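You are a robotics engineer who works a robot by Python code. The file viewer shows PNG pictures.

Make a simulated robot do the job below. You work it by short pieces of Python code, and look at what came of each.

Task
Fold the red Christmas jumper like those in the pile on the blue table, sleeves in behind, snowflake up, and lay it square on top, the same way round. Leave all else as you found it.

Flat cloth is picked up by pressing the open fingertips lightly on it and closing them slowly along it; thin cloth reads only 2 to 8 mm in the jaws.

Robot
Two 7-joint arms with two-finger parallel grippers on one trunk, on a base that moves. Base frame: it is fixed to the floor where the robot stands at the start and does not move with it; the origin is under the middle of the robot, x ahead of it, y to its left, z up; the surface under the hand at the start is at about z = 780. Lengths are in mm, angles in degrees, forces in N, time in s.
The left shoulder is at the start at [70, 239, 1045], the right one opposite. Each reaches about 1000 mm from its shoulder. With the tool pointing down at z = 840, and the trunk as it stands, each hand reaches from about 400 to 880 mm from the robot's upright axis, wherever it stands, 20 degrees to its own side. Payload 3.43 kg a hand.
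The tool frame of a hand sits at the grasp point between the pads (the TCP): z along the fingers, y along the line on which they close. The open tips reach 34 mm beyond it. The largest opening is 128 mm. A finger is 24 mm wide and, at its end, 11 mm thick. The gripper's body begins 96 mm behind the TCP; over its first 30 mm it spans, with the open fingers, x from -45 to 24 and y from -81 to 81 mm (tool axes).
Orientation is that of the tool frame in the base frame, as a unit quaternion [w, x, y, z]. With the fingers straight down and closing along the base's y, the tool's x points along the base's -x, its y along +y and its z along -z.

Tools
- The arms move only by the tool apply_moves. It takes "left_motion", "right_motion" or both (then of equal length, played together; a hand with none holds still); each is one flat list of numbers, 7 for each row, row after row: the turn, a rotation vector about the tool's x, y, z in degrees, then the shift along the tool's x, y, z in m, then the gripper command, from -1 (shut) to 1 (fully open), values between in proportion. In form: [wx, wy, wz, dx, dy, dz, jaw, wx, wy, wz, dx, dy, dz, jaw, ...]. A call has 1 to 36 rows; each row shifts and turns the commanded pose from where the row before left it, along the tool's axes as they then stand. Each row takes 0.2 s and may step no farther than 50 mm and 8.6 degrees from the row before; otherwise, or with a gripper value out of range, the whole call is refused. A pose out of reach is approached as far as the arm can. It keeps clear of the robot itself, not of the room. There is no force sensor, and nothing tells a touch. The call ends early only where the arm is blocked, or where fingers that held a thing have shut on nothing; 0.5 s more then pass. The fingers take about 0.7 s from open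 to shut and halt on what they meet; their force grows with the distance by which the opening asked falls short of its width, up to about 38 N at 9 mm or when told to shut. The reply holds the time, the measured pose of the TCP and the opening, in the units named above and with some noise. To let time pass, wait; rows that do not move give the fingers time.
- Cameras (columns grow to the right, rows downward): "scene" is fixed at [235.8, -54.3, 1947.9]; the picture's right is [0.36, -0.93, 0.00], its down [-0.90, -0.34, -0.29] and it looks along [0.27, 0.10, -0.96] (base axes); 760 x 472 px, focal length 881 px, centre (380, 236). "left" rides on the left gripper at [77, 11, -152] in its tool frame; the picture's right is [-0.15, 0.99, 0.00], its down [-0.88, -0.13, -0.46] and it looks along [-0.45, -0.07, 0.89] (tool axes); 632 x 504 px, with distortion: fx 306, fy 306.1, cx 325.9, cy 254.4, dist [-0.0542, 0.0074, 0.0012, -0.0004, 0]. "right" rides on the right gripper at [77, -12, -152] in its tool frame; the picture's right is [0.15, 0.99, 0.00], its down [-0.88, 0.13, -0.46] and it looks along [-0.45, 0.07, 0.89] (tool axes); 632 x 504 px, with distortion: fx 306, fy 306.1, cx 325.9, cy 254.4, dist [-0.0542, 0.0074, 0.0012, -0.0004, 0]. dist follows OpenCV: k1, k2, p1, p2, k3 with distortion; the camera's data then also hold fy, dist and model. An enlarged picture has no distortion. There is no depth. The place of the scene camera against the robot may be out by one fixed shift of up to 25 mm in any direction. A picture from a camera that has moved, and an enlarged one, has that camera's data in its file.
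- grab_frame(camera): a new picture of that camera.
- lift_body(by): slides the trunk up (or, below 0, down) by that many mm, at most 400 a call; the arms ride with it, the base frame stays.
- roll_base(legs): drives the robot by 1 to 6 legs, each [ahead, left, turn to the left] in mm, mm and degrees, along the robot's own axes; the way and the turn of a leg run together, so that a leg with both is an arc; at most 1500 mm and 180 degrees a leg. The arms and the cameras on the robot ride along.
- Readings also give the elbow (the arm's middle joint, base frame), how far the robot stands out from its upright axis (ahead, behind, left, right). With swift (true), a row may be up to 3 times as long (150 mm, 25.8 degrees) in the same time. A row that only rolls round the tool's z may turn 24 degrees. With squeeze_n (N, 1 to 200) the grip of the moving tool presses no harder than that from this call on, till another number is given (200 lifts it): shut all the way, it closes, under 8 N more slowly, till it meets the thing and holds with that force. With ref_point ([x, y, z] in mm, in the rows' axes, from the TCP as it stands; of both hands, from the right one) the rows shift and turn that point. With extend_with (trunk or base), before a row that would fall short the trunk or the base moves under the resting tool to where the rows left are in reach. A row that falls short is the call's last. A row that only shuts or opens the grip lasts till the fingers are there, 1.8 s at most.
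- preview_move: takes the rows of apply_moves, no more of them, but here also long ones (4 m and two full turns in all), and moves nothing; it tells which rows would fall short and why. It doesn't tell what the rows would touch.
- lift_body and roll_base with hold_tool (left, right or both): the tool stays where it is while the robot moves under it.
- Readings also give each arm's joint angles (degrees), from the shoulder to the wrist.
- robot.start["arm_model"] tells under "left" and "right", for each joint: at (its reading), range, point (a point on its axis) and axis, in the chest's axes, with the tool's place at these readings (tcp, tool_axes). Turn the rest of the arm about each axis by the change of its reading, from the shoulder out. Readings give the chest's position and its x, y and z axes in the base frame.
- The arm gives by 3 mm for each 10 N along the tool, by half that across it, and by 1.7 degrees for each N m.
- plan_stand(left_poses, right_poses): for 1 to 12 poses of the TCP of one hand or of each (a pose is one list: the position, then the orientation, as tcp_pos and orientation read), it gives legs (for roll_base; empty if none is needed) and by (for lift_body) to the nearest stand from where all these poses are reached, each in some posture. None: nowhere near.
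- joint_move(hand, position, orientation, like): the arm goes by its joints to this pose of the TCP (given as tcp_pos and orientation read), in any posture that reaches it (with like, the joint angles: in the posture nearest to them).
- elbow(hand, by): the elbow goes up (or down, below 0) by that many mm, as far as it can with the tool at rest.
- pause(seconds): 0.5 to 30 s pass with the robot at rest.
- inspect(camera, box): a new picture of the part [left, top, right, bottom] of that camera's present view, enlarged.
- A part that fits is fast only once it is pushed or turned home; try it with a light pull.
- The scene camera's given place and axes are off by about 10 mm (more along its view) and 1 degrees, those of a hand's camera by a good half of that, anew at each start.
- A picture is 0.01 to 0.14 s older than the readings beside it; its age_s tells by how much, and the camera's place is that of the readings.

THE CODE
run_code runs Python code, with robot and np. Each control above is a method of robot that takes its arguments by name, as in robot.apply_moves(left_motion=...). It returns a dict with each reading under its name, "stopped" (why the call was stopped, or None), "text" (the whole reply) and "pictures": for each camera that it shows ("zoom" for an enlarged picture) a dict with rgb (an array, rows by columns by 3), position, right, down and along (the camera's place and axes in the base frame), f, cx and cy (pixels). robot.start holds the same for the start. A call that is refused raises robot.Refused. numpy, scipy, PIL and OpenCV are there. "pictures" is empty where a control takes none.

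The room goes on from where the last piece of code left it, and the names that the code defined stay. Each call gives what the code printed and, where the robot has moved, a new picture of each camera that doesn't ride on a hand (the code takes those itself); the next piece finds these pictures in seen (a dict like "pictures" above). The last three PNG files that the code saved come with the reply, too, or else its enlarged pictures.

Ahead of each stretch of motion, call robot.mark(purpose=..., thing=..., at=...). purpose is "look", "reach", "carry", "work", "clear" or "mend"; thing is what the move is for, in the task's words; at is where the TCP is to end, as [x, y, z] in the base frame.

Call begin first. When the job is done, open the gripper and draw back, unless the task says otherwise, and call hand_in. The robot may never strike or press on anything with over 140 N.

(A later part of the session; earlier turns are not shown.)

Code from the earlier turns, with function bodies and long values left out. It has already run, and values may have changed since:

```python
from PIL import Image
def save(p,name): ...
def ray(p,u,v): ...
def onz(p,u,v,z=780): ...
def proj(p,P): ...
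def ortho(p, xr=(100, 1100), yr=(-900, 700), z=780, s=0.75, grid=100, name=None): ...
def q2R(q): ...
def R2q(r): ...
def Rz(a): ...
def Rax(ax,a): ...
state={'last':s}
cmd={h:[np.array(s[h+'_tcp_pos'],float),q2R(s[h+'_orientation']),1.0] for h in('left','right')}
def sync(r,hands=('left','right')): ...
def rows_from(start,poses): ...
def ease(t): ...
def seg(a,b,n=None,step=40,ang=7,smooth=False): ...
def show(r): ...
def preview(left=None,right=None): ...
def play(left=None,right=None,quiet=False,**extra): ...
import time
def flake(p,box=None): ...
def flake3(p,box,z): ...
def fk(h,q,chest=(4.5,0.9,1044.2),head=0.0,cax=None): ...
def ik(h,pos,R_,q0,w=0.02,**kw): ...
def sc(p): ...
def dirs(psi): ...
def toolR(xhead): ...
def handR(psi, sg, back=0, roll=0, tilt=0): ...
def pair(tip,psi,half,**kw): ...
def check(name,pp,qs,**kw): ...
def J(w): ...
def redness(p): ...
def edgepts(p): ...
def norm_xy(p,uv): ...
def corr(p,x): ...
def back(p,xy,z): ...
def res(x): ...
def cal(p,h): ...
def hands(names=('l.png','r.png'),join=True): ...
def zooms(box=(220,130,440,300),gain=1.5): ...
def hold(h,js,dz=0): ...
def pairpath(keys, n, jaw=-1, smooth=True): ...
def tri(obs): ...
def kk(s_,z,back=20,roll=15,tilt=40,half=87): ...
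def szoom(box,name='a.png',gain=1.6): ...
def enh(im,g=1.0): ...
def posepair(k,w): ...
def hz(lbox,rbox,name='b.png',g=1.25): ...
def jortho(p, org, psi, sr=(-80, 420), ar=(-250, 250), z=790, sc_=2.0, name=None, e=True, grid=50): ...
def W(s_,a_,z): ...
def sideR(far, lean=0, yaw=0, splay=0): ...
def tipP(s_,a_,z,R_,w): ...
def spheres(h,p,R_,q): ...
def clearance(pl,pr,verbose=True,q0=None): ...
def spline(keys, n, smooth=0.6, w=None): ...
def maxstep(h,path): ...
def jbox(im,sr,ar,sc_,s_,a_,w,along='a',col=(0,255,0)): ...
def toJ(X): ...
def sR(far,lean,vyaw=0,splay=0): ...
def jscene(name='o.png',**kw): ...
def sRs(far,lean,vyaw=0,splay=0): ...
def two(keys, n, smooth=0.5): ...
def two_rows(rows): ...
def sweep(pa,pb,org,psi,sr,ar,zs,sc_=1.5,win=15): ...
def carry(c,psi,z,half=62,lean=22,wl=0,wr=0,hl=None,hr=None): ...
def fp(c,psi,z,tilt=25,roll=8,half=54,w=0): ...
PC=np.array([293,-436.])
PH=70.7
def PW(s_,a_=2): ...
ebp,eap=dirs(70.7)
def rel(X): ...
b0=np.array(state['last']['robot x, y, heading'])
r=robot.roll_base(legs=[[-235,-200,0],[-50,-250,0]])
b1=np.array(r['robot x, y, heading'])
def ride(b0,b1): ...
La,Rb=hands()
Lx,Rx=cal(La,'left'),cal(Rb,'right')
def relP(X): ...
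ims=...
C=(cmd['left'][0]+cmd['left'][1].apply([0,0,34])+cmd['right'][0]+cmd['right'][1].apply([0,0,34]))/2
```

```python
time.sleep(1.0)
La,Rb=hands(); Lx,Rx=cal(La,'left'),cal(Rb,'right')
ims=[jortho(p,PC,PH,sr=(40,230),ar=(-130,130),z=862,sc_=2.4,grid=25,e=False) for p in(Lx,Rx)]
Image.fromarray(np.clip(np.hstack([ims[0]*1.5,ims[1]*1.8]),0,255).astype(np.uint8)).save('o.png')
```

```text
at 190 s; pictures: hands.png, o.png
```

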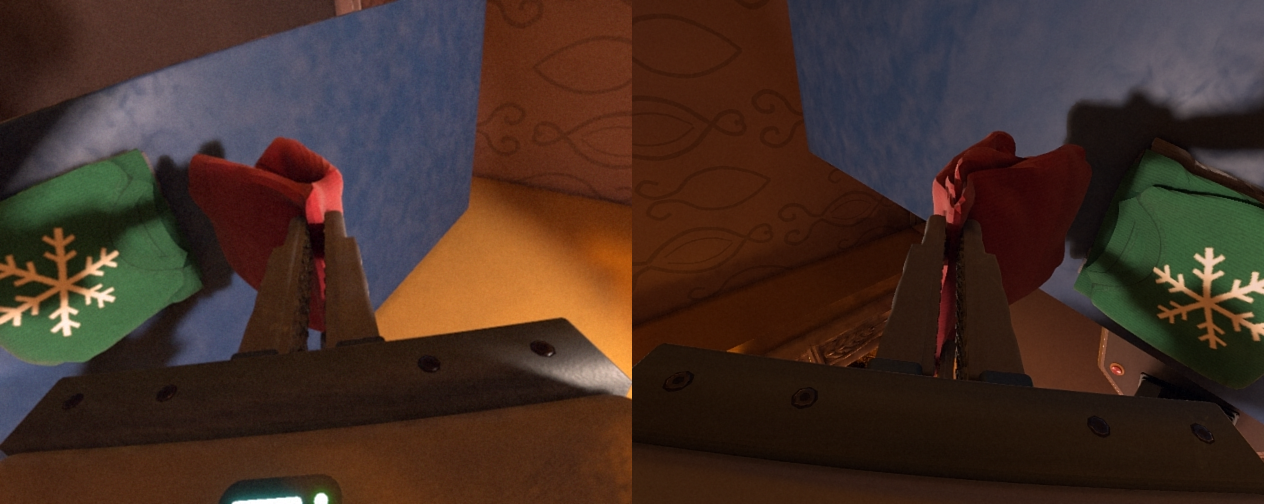

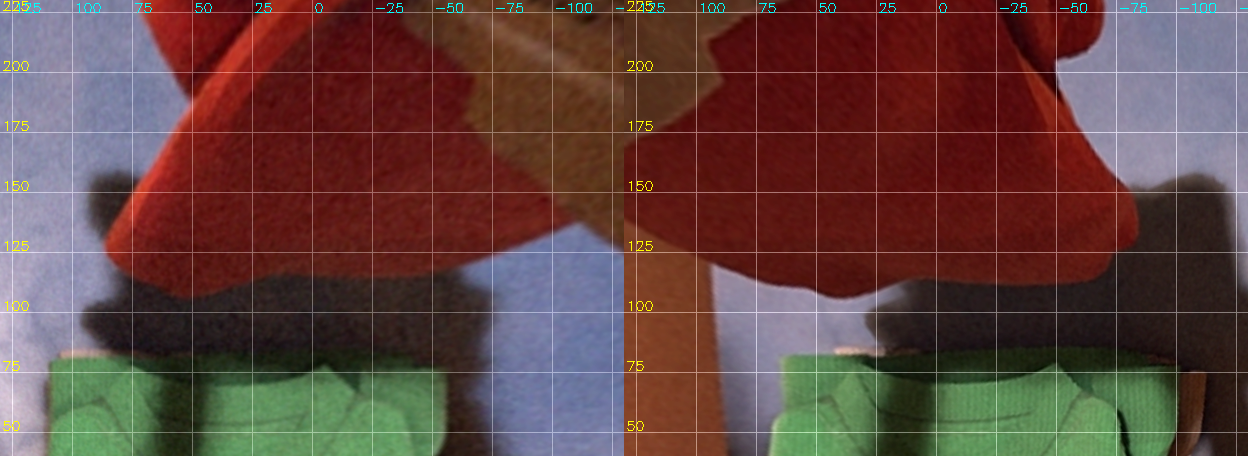

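```python
def lk(s_,z,tilt,a_=6,psi=PH): p=PW(s_,a_); return [p[0],p[1],z,psi,55,0,9,tilt]
k_now=[C[0],C[1],1040,70.9,55,0,9,44]
keys=[k_now,lk(123,1000,44,5),lk(112,985,44),lk(72,981,44),lk(15,955,43)]
pl,prr=pairpath(keys,13); print(maxstep('left',pl),maxstep('right',prr))
pv=preview(pl,prr)
if 'every row is in reach' in pv['text']:
    robot.mark(purpose='carry',thing="the folded red jumper",at=[float(x) for x in pl[-1][0]])
    play(pl,prr); La,Rb=hands()
    b=robot.inspect(camera='left',box=[110,70,390,330])['pictures']['zoom']; c=robot.inspect(camera='right',box=[260,70,540,330])['pictures']['zoom']
    Image.fromarray(np.clip(np.hstack([b['rgb']*1.4,c['rgb']*1.7]),0,255).astype(np.uint8)).save('b.png')
```

```text
(np.float64(16.7), np.float64(0.2)) (np.float64(16.7), np.float64(0.2))
every row is in reach
left [225.7, -420.9, 979.9] [0.135, 0.187, 0.908, 0.35] w 9.5 J [132.2, -4.4, -115.1, 109.0, 106.9, -95.2, 74.0] elb [113.0, -266.9, 1323.0]
right [340.1, -460.8, 979.6] [-0.375, 0.918, -0.128, -0.012] w 8.3 J [91.0, 35.6, -75.1, 101.0, 107.4, -63.0, -99.6] elb [156.0, -906.0, 1063.0]
t 194.1 stopped None base [-279.7, -444.8, -0.0] chest [-276.1, -444.9, 1047.8]
at 194 s; pictures: scene, hands.png, b.png
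```

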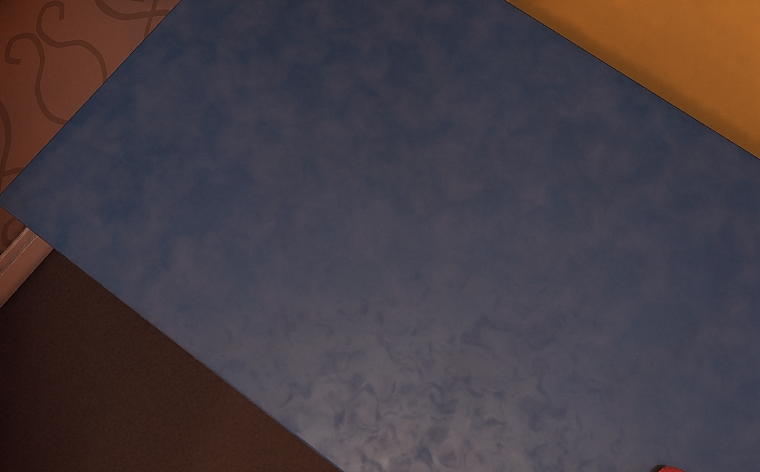

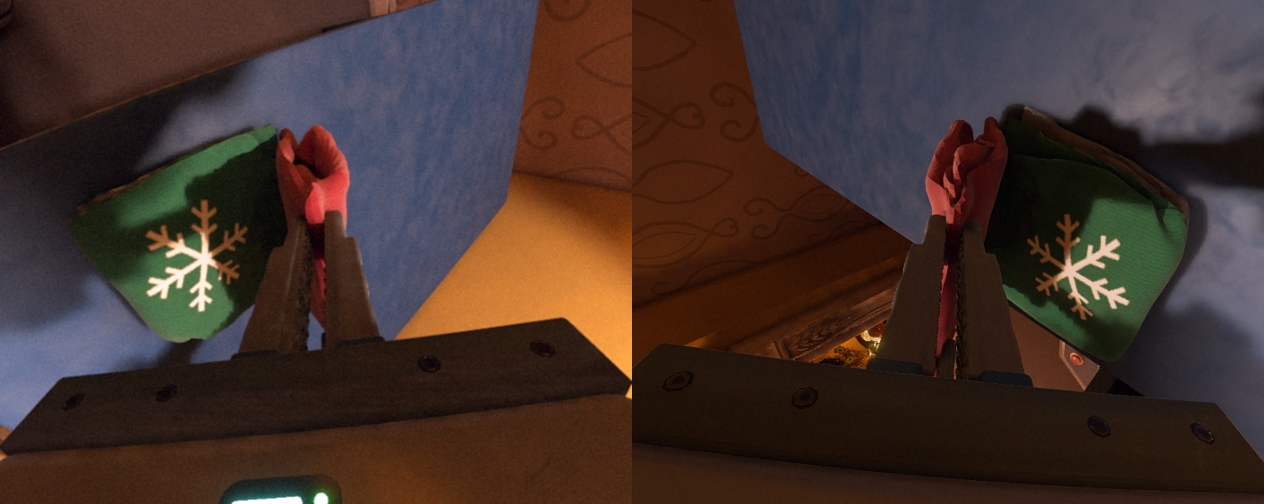

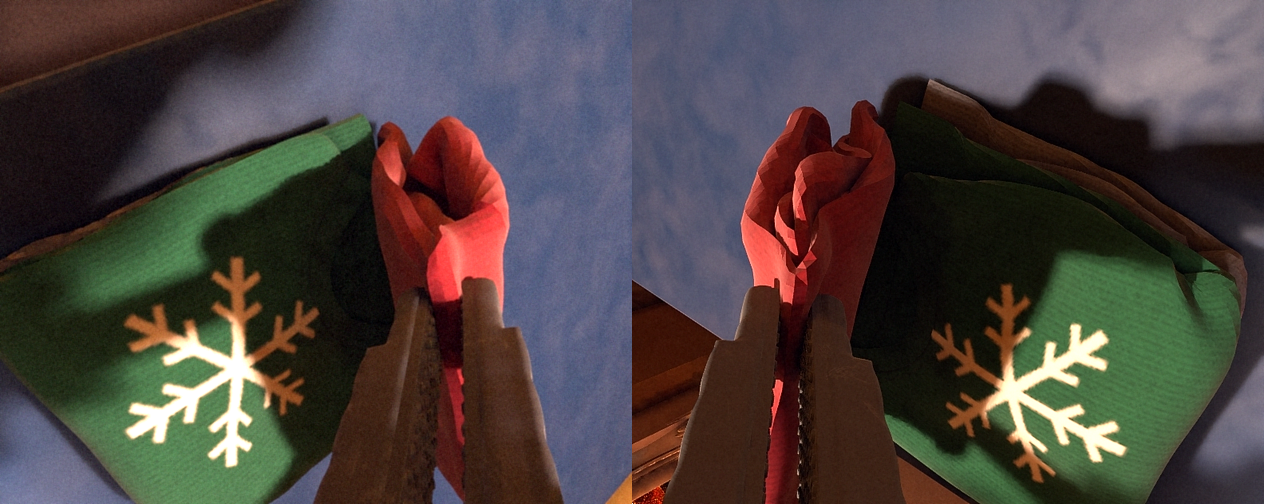

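```python
keys=[lk(15,955,43),lk(-35,920,43),lk(-66,882,42)]
pl,prr=pairpath(keys,8); print(maxstep('left',pl),maxstep('right',prr))
pv=preview(pl,prr)
def plook(z=845):
    global La,Rb,Lx,Rx
    La,Rb=hands(); Lx,Rx=cal(La,'left'),cal(Rb,'right')
    b=robot.inspect(camera='left',box=[170,50,450,330])['pictures']['zoom']; c=robot.inspect(camera='right',box=[200,50,480,330])['pictures']['zoom']
    Image.fromarray(np.clip(np.hstack([b['rgb']*1.3,c['rgb']*1.6]),0,255).astype(np.uint8)).save('b.png')
    ims=[jortho(p,PC,PH,sr=(-150,170),ar=(-130,130),z=z,sc_=2.4,grid=25,e=False) for p in(Lx,Rx)]
    Image.fromarray(np.clip(np.hstack([ims[0]*1.2,ims[1]*1.5]),0,255).astype(np.uint8)).save('o.png')
if 'every row is in reach' in pv['text']:
    robot.mark(purpose='carry',thing="the folded red jumper",at=[float(x) for x in pl[-1][0]])
    play(pl,prr); plook(830)
```

```text
(np.float64(16.8), np.float64(0.4)) (np.float64(16.8), np.float64(0.4))
every row is in reach
left [198.3, -496.4, 907.1] [0.136, 0.186, 0.911, 0.341] w 9.5 J [126.3, -16.1, -115.5, 103.3, 107.4, -92.6, 81.4] elb [123.0, -351.0, 1274.0]
right [312.7, -535.6, 906.4] [-0.368, 0.92, -0.133, -0.012] w 8.3 J [84.0, 46.5, -76.0, 109.1, 105.8, -60.4, -104.5] elb [107.0, -972.0, 1021.0]
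t 196.6 stopped None base [-279.7, -444.8, -0.0] chest [-276.4, -445.6, 1045.7]
at 197 s; pictures: scene, hands.png, b.png, o.png
```

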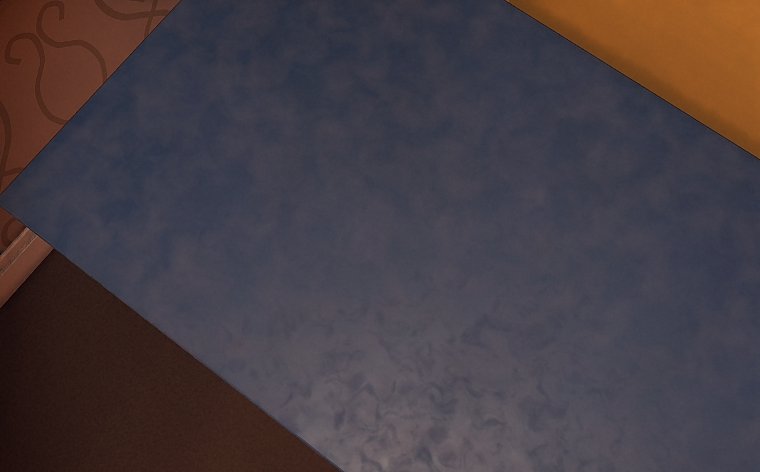

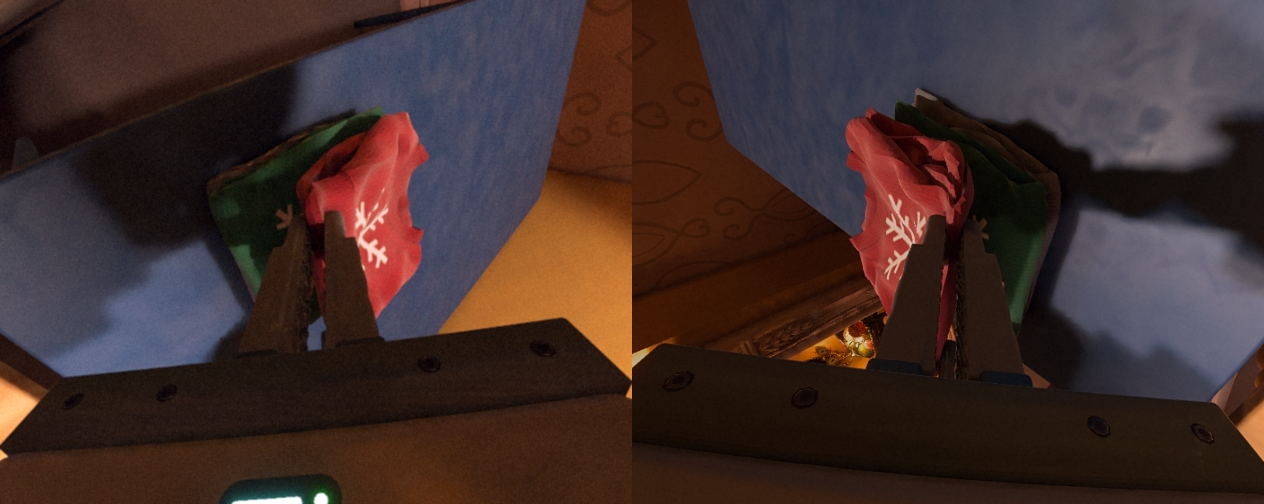

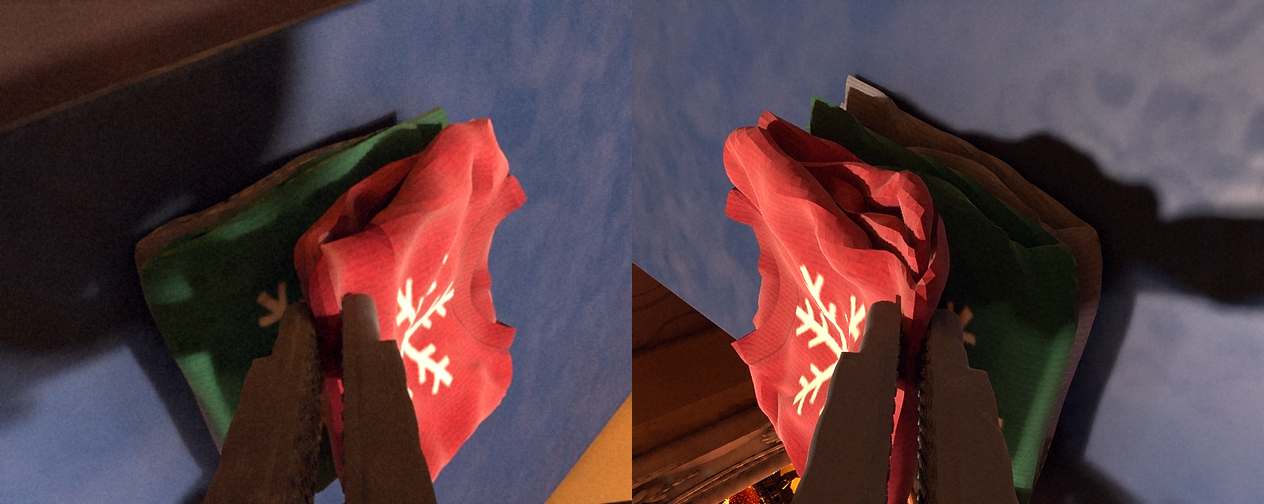

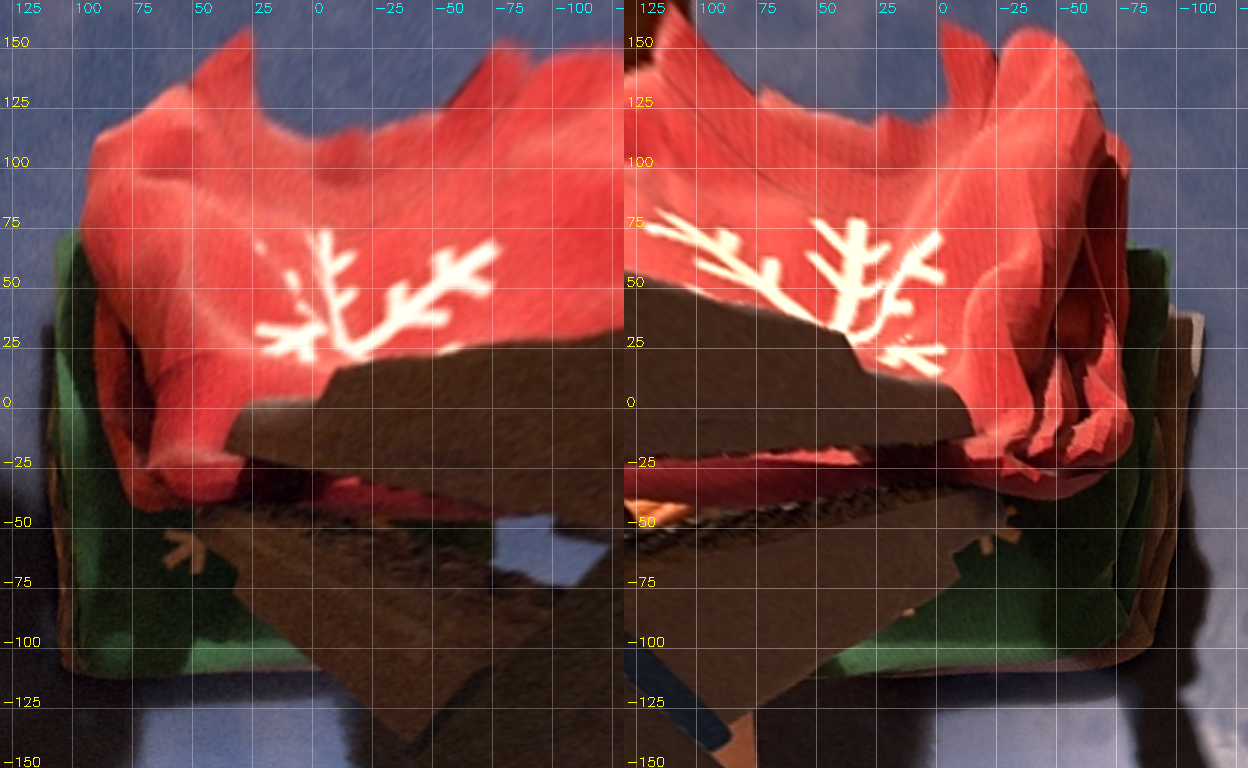

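```python
b=robot.inspect(camera='left',box=[170,50,450,330])['pictures']['zoom']; c=robot.inspect(camera='right',box=[200,50,480,330])['pictures']['zoom']
bx_,cx_=cal(b,'left'),cal(c,'right')
for nm,u1,u2 in[('left collar tip',(527,199),(731-632,345)),('right collar tip',(517,328),(725-632,215)),('left shoulder',(490,120),(760-632,445))]:
    X,e_=tri([(bx_,u1),(cx_,u2)]); print(nm,relP(X),e_)
print('right hem lip',[relP(onz(cx_,763-632,112,z)).tolist() for z in(830,840)])
print('green corner R',[relP(onz(cx_,814-632,97,z)).tolist() for z in(815,820)],'L',[relP(onz(bx_,441,108,z)).tolist() for z in(815,820)])
```

```text
left collar tip [ 93.7  54.6 868.4] [0.4, 0.4]
right collar tip [ 93.5 -31.6 865.8] [0.1, 0.1]
left shoulder [ 50.7 107.1 874.7] [2.2, 2.2]
right hem lip [[109.0, -79.1, 830.0], [93.2, -83.2, 840.0]]
green corner R [[83.1, -92.0, 815.0], [76.4, -93.5, 820.0]] L [[88.4, 100.8, 815.0], [82.1, 102.5, 820.0]]
at 197 s; pictures: 360_zoom.png, 361_zoom.png
```

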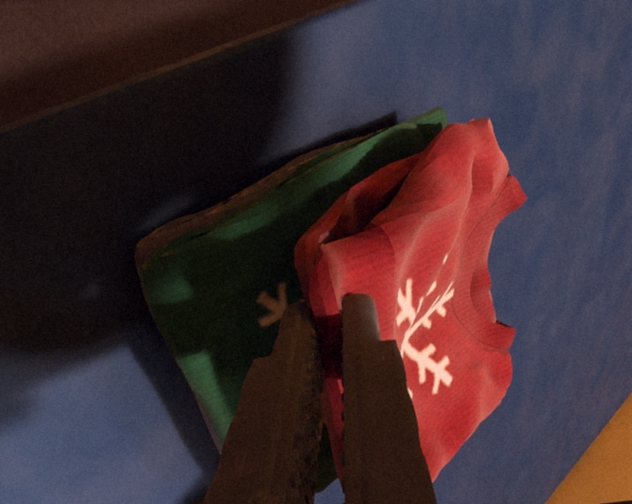

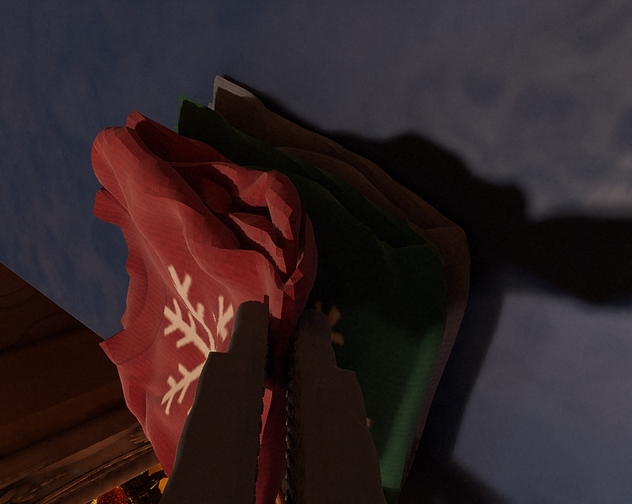

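```python
keys=[lk(-66,882,42),lk(-77,863,42),lk(-83,846,42)]
pl,prr=pairpath(keys,5)
rel_rows=[(30,-84,850,42),(30,-87,850,42),(30,-100,853,41),(30,-116,857,38),(30,-130,868,32),(30,-136,890,25),(30,-132,920,18)]
A=[fp(PW(s_,6),PH,z,tilt=t,roll=9,half=55,w=w) for w,s_,z,t in rel_rows]
pv=preview(pl+[x[0] for x in A],prr+[x[1] for x in A])
pv=preview(pl,prr)
if 'every row is in reach' in pv['text']:
    robot.mark(purpose='carry',thing="the folded red jumper",at=[float(x) for x in pl[-1][0]])
    play(pl,prr); print(pl[-1][0],prr[-1][0]); plook(850)
```

```text
every row is in reach
every row is in reach
left [193.3, -513.1, 872.7] [0.137, 0.186, 0.91, 0.344] w 9.7 J [120.7, -18.6, -115.1, 101.1, 104.2, -95.0, 84.5] elb [138.0, -368.0, 1234.0]
right [307.1, -552.1, 872.2] [-0.371, 0.919, -0.132, -0.01] w 8.5 J [81.2, 49.1, -77.5, 110.4, 104.9, -57.7, -107.5] elb [92.0, -986.0, 1004.0]
t 198.1 stopped None base [-279.7, -444.8, -0.0] chest [-277.0, -445.8, 1043.3]
[ 195.54881305 -513.62370333  870.9558463 ] [ 309.40664152 -553.4961478   870.9558463 ]
at 198 s; pictures: scene, hands.png, b.png, o.png
```

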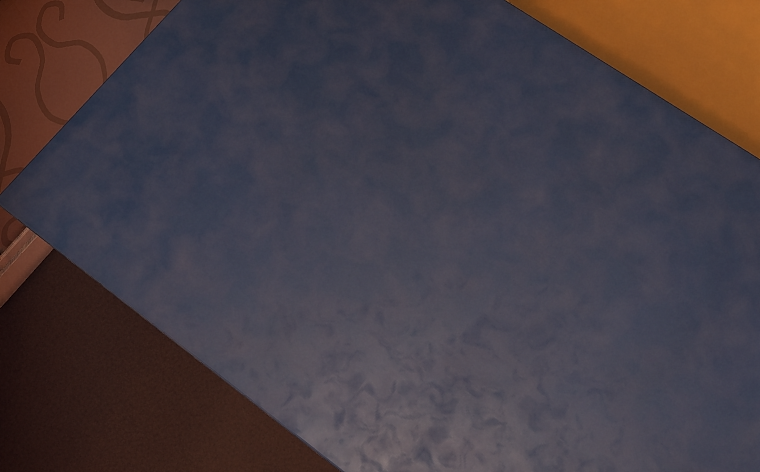

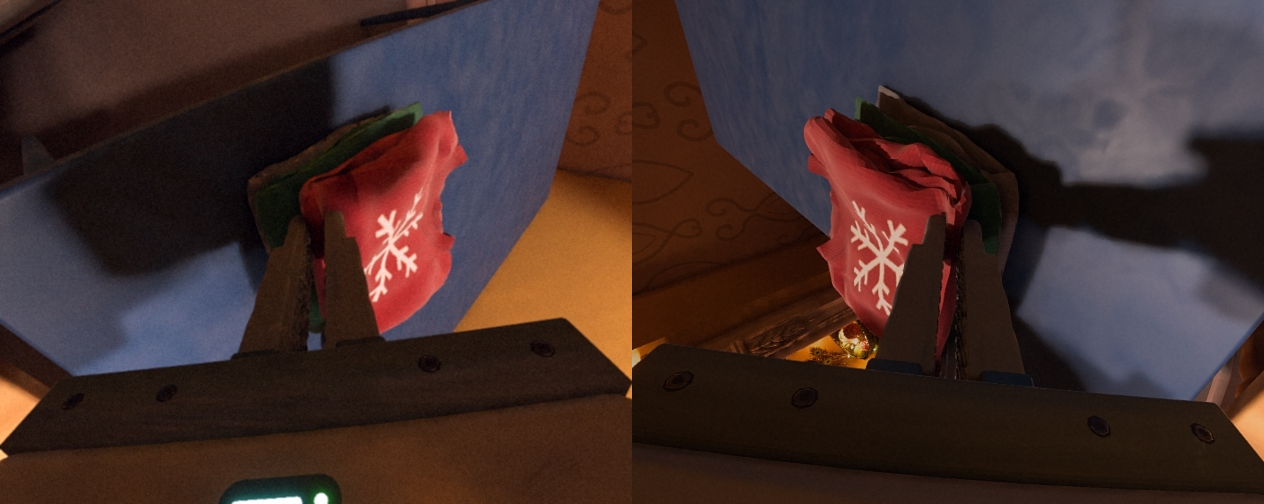

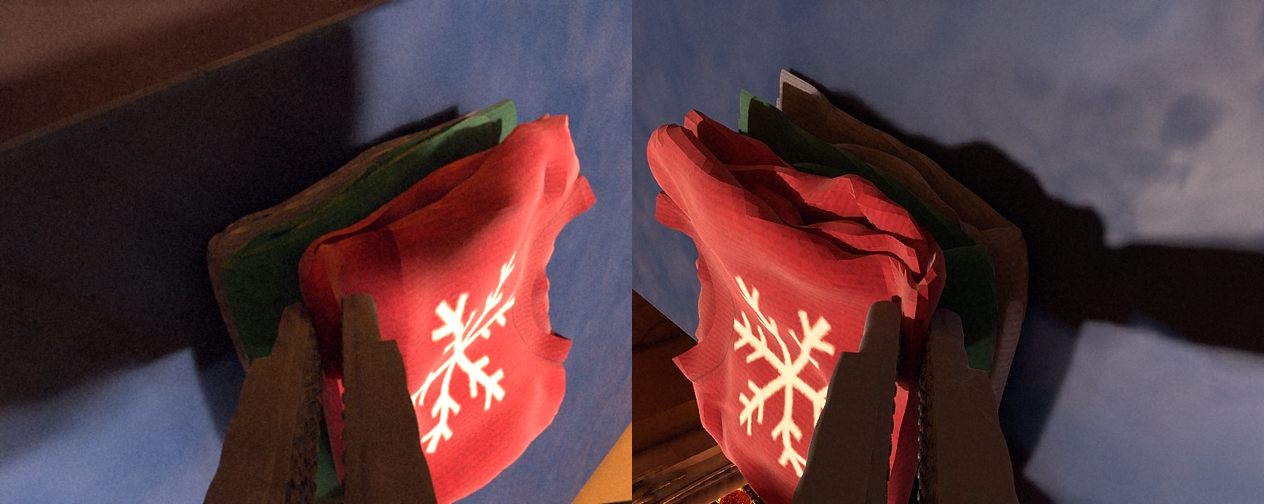

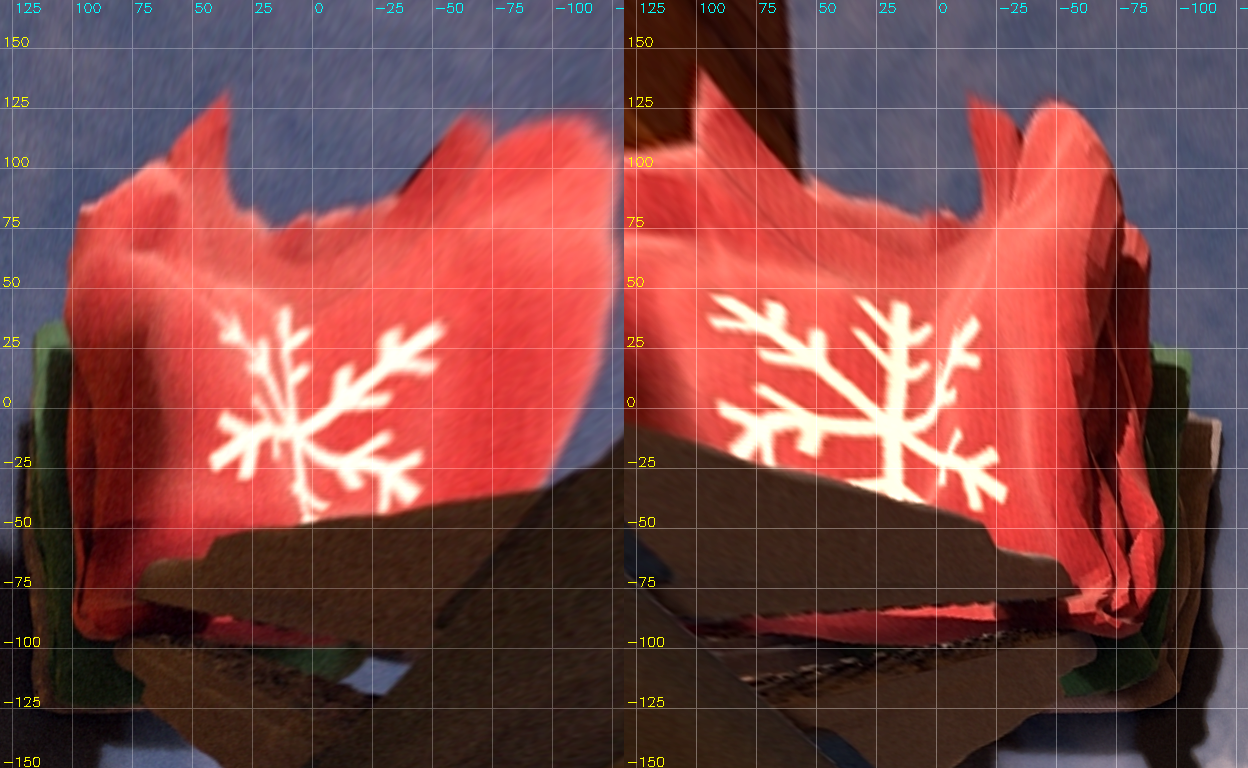

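```python
rel_rows=[(0,-86,845,42),(28,-87,849,42),(28,-89,849,42),(28,-101,852,41),(28,-116,856,38),(28,-130,867,32),(30,-136,890,25),(34,-132,920,18)]
A=[fp(PW(s_,6),PH,z,tilt=t,roll=9,half=55,w=w) for w,s_,z,t in rel_rows]
pl=[x[0] for x in A]; prr=[x[1] for x in A]
pv=preview(pl,prr)
if 'every row is in reach' in pv['text']:
    robot.mark(purpose='clear',thing="the folded red jumper on the pile",at=[float(x) for x in pl[-1][0]])
    play(pl,prr); La,Rb=hands(); Lx,Rx=cal(La,'left'),cal(Rb,'right')
    b=robot.inspect(camera='left',box=[290,90,560,350])['pictures']['zoom']; c=robot.inspect(camera='right',box=[90,90,360,350])['pictures']['zoom']
    Image.fromarray(np.clip(np.hstack([b['rgb']*1.3,c['rgb']*1.6]),0,255).astype(np.uint8)).save('b.png')
    ims=[jortho(p,PC,PH,sr=(-150,170),ar=(-130,130),z=850,sc_=2.4,grid=25,e=False) for p in(Lx,Rx)]
    Image.fromarray(np.clip(np.hstack([ims[0]*1.2,ims[1]*1.5]),0,255).astype(np.uint8)).save('o.png')
```

```text
every row is in reach
left [180.1, -547.6, 952.1] [0.107, 0.179, 0.968, 0.142] w 33.7 J [123.2, -5.7, -100.7, 103.5, 108.3, -87.4, 82.1] elb [147.0, -279.0, 1271.0]
right [294.5, -586.8, 951.2] [-0.169, 0.972, -0.155, -0.048] w 34.5 J [98.2, 42.0, -81.1, 104.2, 110.3, -85.2, -97.4] elb [125.0, -946.0, 1098.0]
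t 201.1 stopped None base [-279.7, -444.8, 0.1] chest [-276.3, -445.4, 1044.0]
at 201 s; pictures: scene, hands.png, b.png, o.png
```

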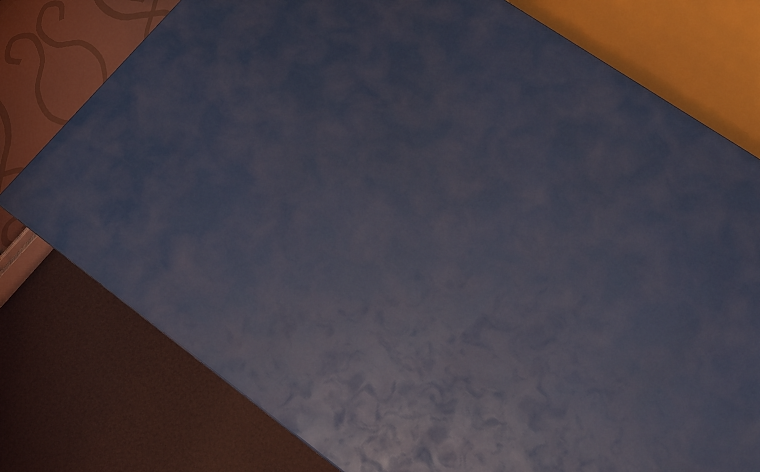

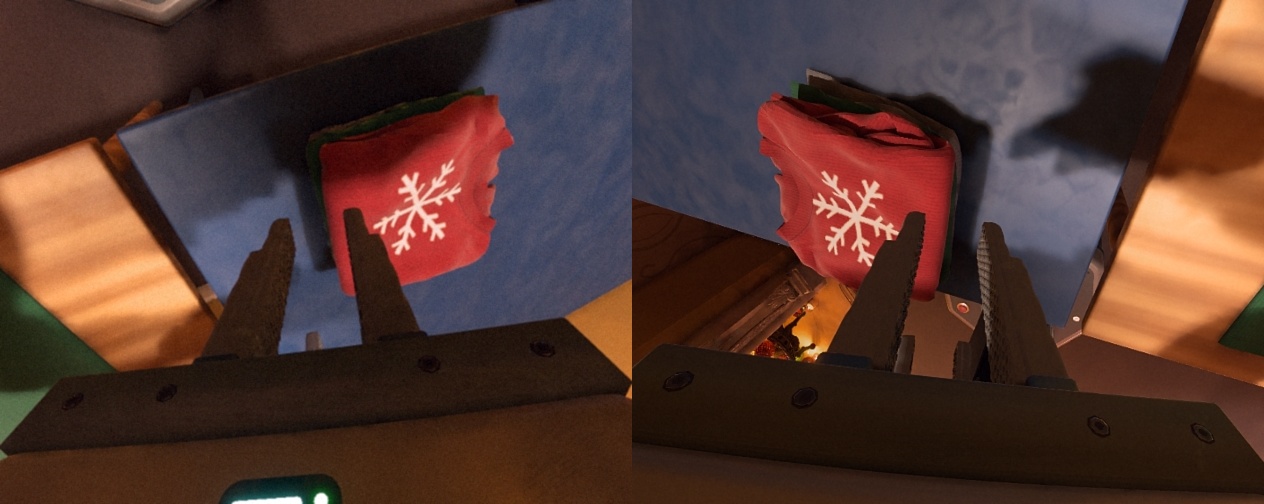

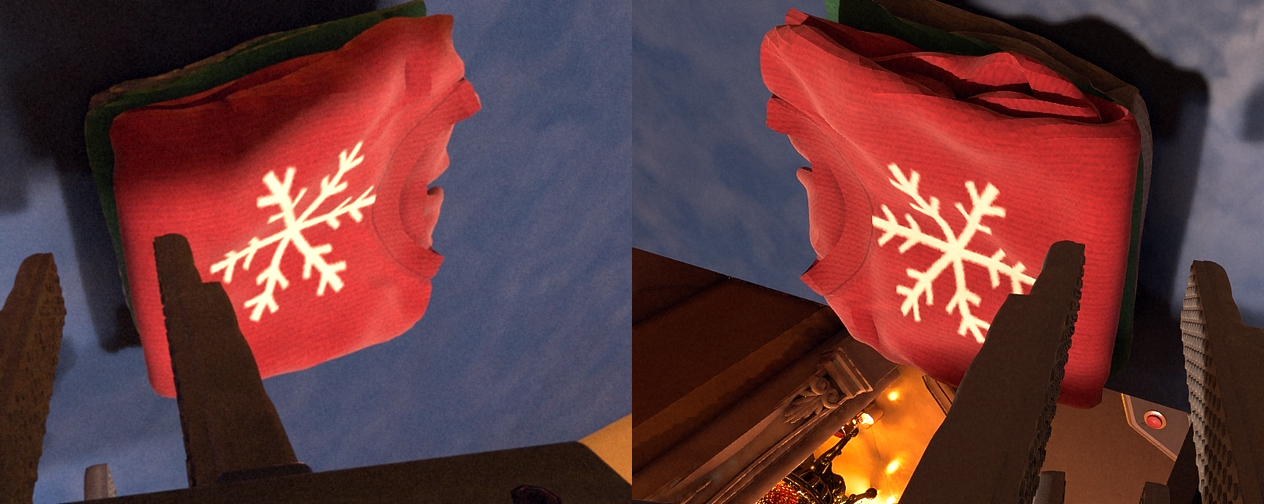

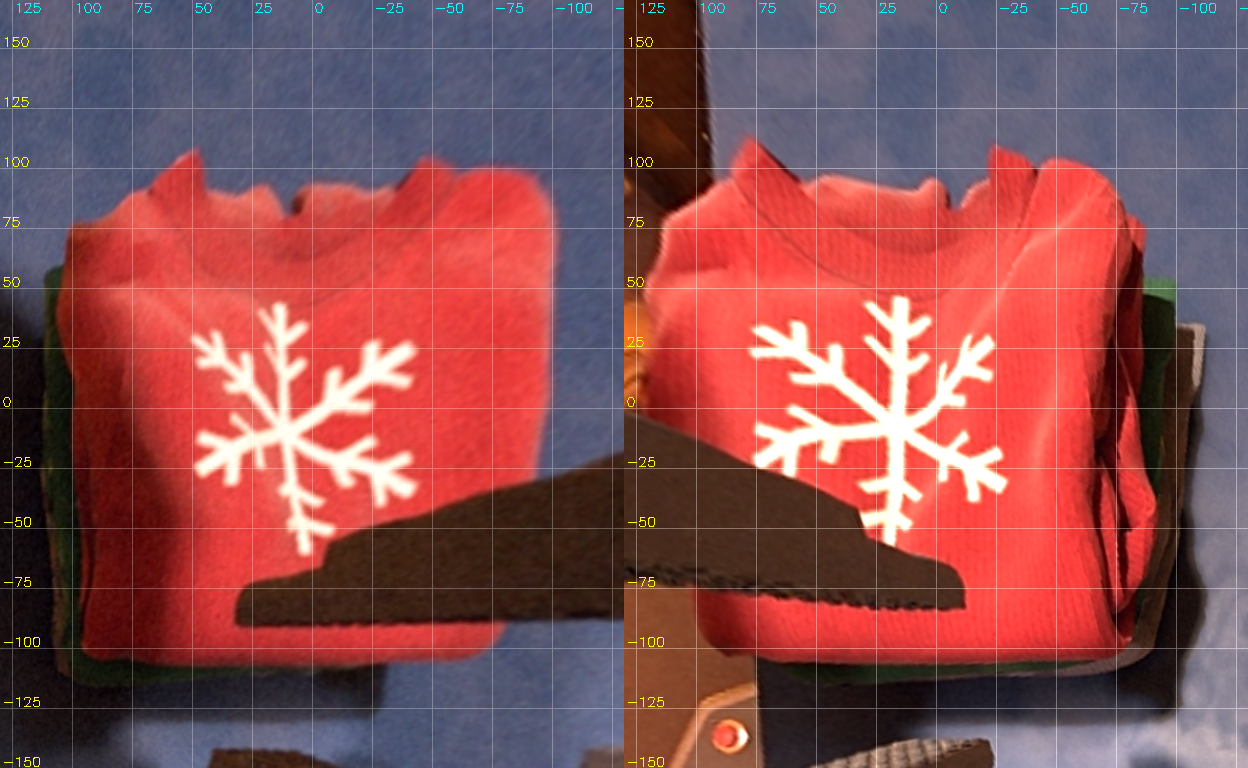

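```python
a=fp(PW(-132,6),PH,920,tilt=18,roll=9,half=55,w=34)
b=fp(PW(-125,6),PH,1020,tilt=8,roll=9,half=80,w=128)
pl=seg(cmd['left'],b[0],n=6,smooth=True); pr=seg(cmd['right'],b[1],n=6,smooth=True)
print([np.round(x[0]) for x in (pl[-1],pr[-1])], b[0][2])
print(clearance(pl,pr))
pv=preview(pl,pr)
```

```text
[array([ 164., -528., 1053.]), array([ 325., -585., 1053.])] 1.0
0 gap 59 err [0. 0.] [ 123.   -5. -100.  102.  109.  -88.   81.] [ 99.  41. -81. 101. 111. -87. -99.] low 1023
1 gap 68 err [0. 0.] [124.  -3. -98. 103. 110. -88.  80.] [101.  39. -81.  98. 112. -90. -99.] low 1045
2 gap 80 err [0. 0.] [125.  -0. -96. 103. 112. -88.  79.] [104.  36. -82.  94. 114. -94. -99.] low 1073
3 gap 92 err [0. 0.] [126.   2. -94. 104. 114. -88.  78.] [ 106.   34.  -82.   90.  115.  -98. -100.] low 1101
4 gap 102 err [0. 0.] [127.   3. -92. 103. 116. -89.  78.] [ 108.   32.  -82.   86.  116. -101. -101.] low 1123
5 gap 105 err [0. 0.] [127.   4. -91. 103. 116. -89.  77.] [ 109.   31.  -82.   85.  116. -102. -101.] low 1131
(np.float64(58.955467058424986), [array([127.39958679,   4.05037263, -91.45674456, 103.39546742,
       116.2363895 , -88.90388383,  77.34858625]), array([ 108.54834506,   30.85935156,  -82.21301029,   84.81488502,
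        115.77479426, -102.45425387, -100.90916476])])
every row is in reach
at 201 s; pictures: scene
```

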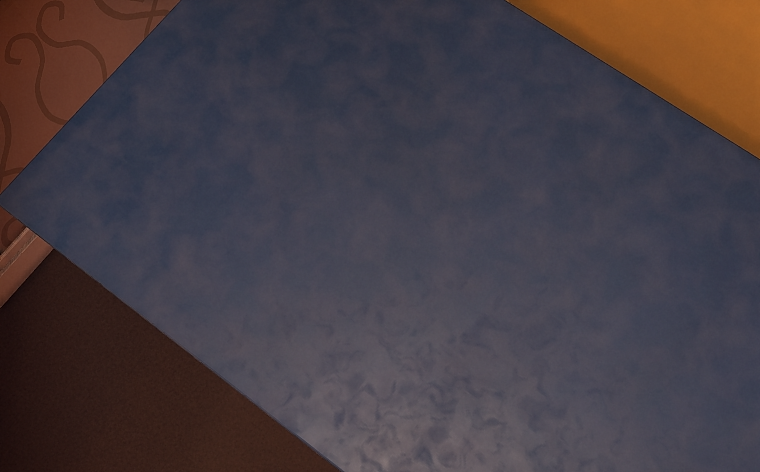

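```python
robot.mark(purpose='clear',thing='red Christmas jumper on the pile',at=[float(v) for v in pr[-1][0]])
r=play(pl,pr)
A,B=hands()
Image.fromarray(np.hstack([A['rgb'],B['rgb']])).resize((1896,756),Image.LANCZOS).save('hands.png')
```

```text
left [160.5, -526.9, 1053.2] [0.091, 0.174, 0.979, 0.055] w 128.0 J [128.1, 4.0, -91.1, 104.5, 116.6, -88.6, 78.3] elb [128.0, -207.0, 1309.0]
right [322.6, -583.1, 1052.5] [-0.087, 0.981, -0.163, -0.066] w 127.8 J [108.6, 31.7, -81.6, 86.6, 116.2, -101.8, -99.6] elb [150.0, -881.0, 1170.0]
t 202.8 stopped None base [-279.7, -444.8, -0.0] chest [-276.2, -444.8, 1043.8]
at 203 s; pictures: scene, hands.png
```

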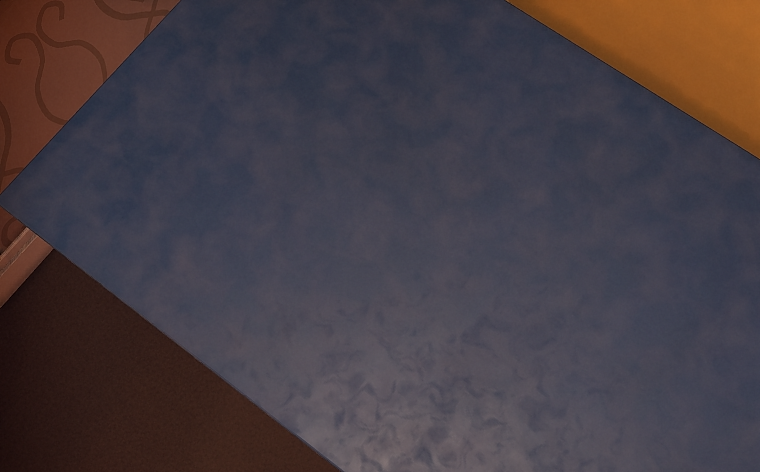

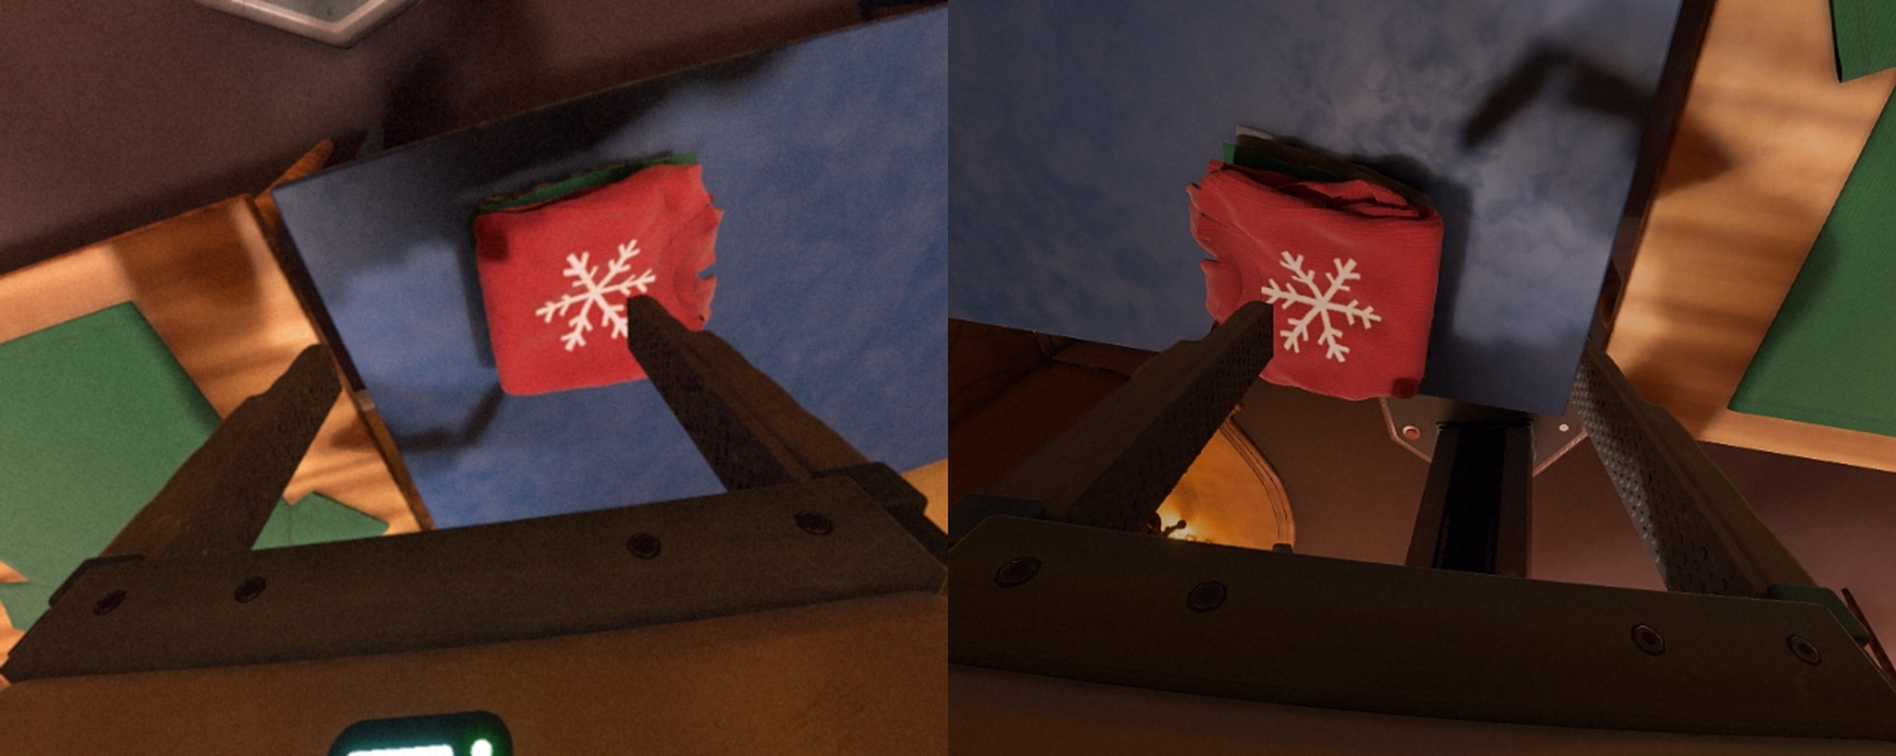

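```python
za=robot.inspect(camera='left',box=[295,80,505,280])['pictures']['zoom']
zb=robot.inspect(camera='right',box=[140,70,350,280])['pictures']['zoom']
Image.fromarray(za['rgb']).save('za.png')
Image.fromarray(np.clip(255*(zb['rgb']/255.)**0.7,0,255).astype(np.uint8)).save('zb.png')
print(za['rgb'].shape,zb['rgb'].shape)
```

```text
(504, 632, 3) (504, 632, 3)
at 203 s; pictures: za.png, zb.png
```

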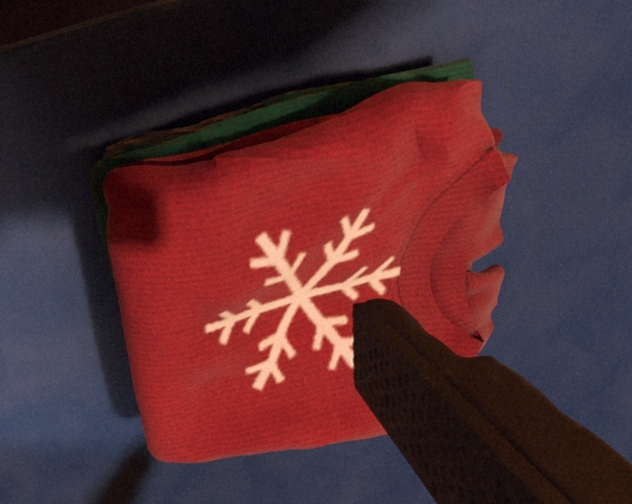

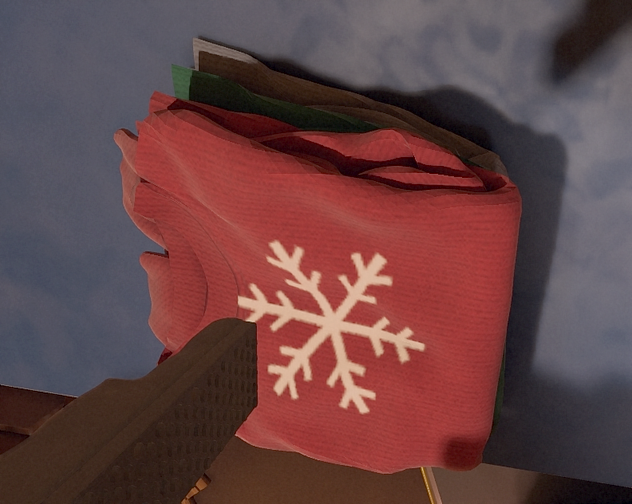

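```python
ZA=cal(za,'left'); ZB=cal(zb,'right')
ia=jortho(ZA,PC,PH,sr=(-150,170),ar=(-150,150),z=855,sc_=2.5,grid=25)
ib=jortho(ZB,PC,PH,sr=(-150,170),ar=(-150,150),z=855,sc_=2.5,grid=25)
Image.fromarray(np.hstack([ia,ib])).save('o.png')
for nm,u,v in (('centre',(303,296),(333,324)),('notch',(468,268),(166,250)),('cuffL corner',(502,238),(142,256)),('fold a+',(108,172),(482,468)),('fold a-',(158,460),(520,190))):
    X,e=tri([(ZA,u),(ZB,v)]); print(nm,relP(X),e)
```

```text
centre [-11.5  13.7 855.7] [0.3, 0.3]
notch [ 9.090e+01 -5.000e-01  8.393e+02] [1.0, 1.0]
cuffL corner [112.   10.1 832.8] [0.2, 0.2]
fold a+ [-101.9   93.7  849.5] [1.8, 1.8]
fold a- [-100.   -75.1  849.7] [1.4, 1.4]
at 203 s; pictures: o.png
```

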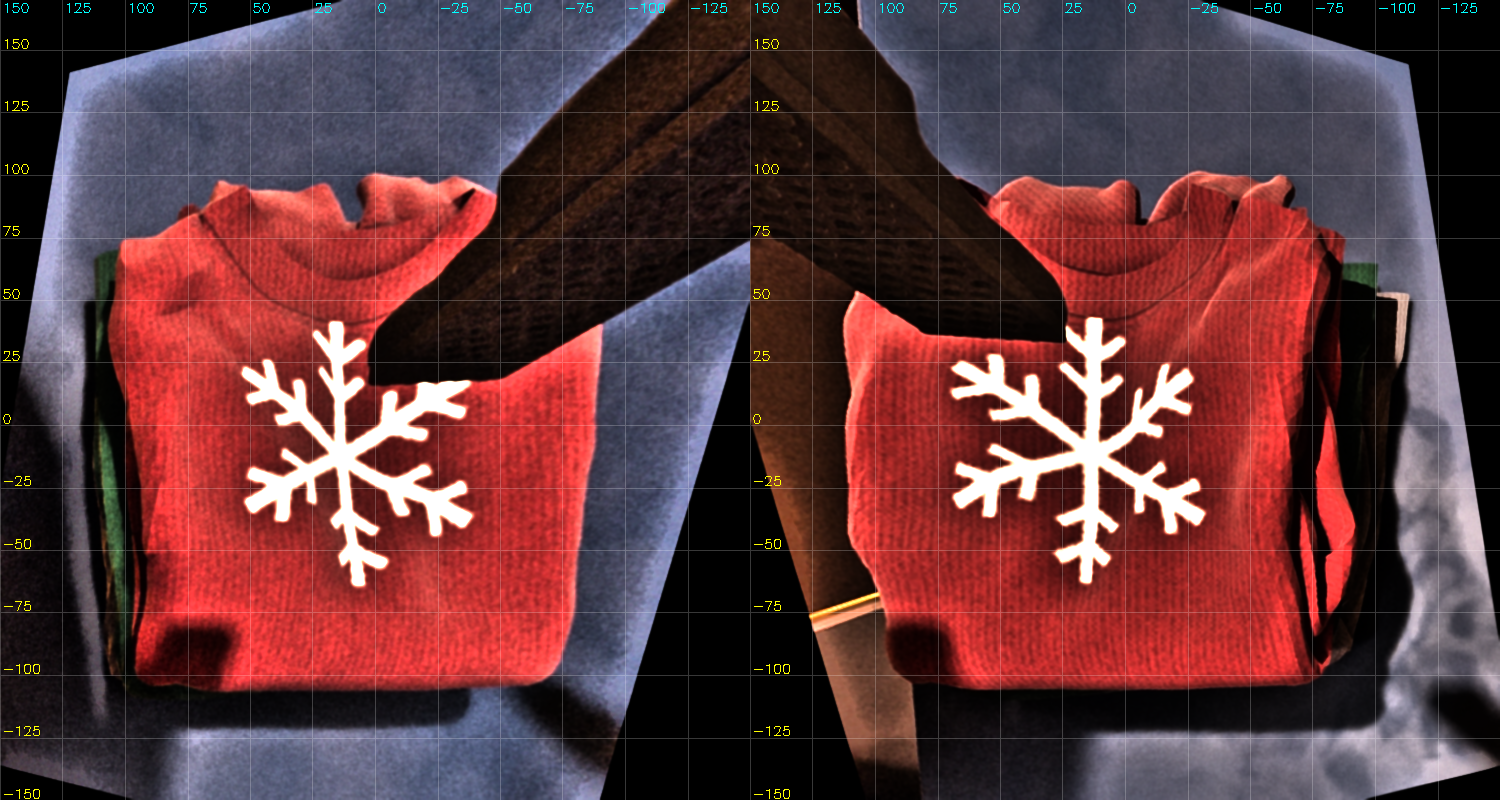

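Request:
hand_in()

```text
Handed in.
```

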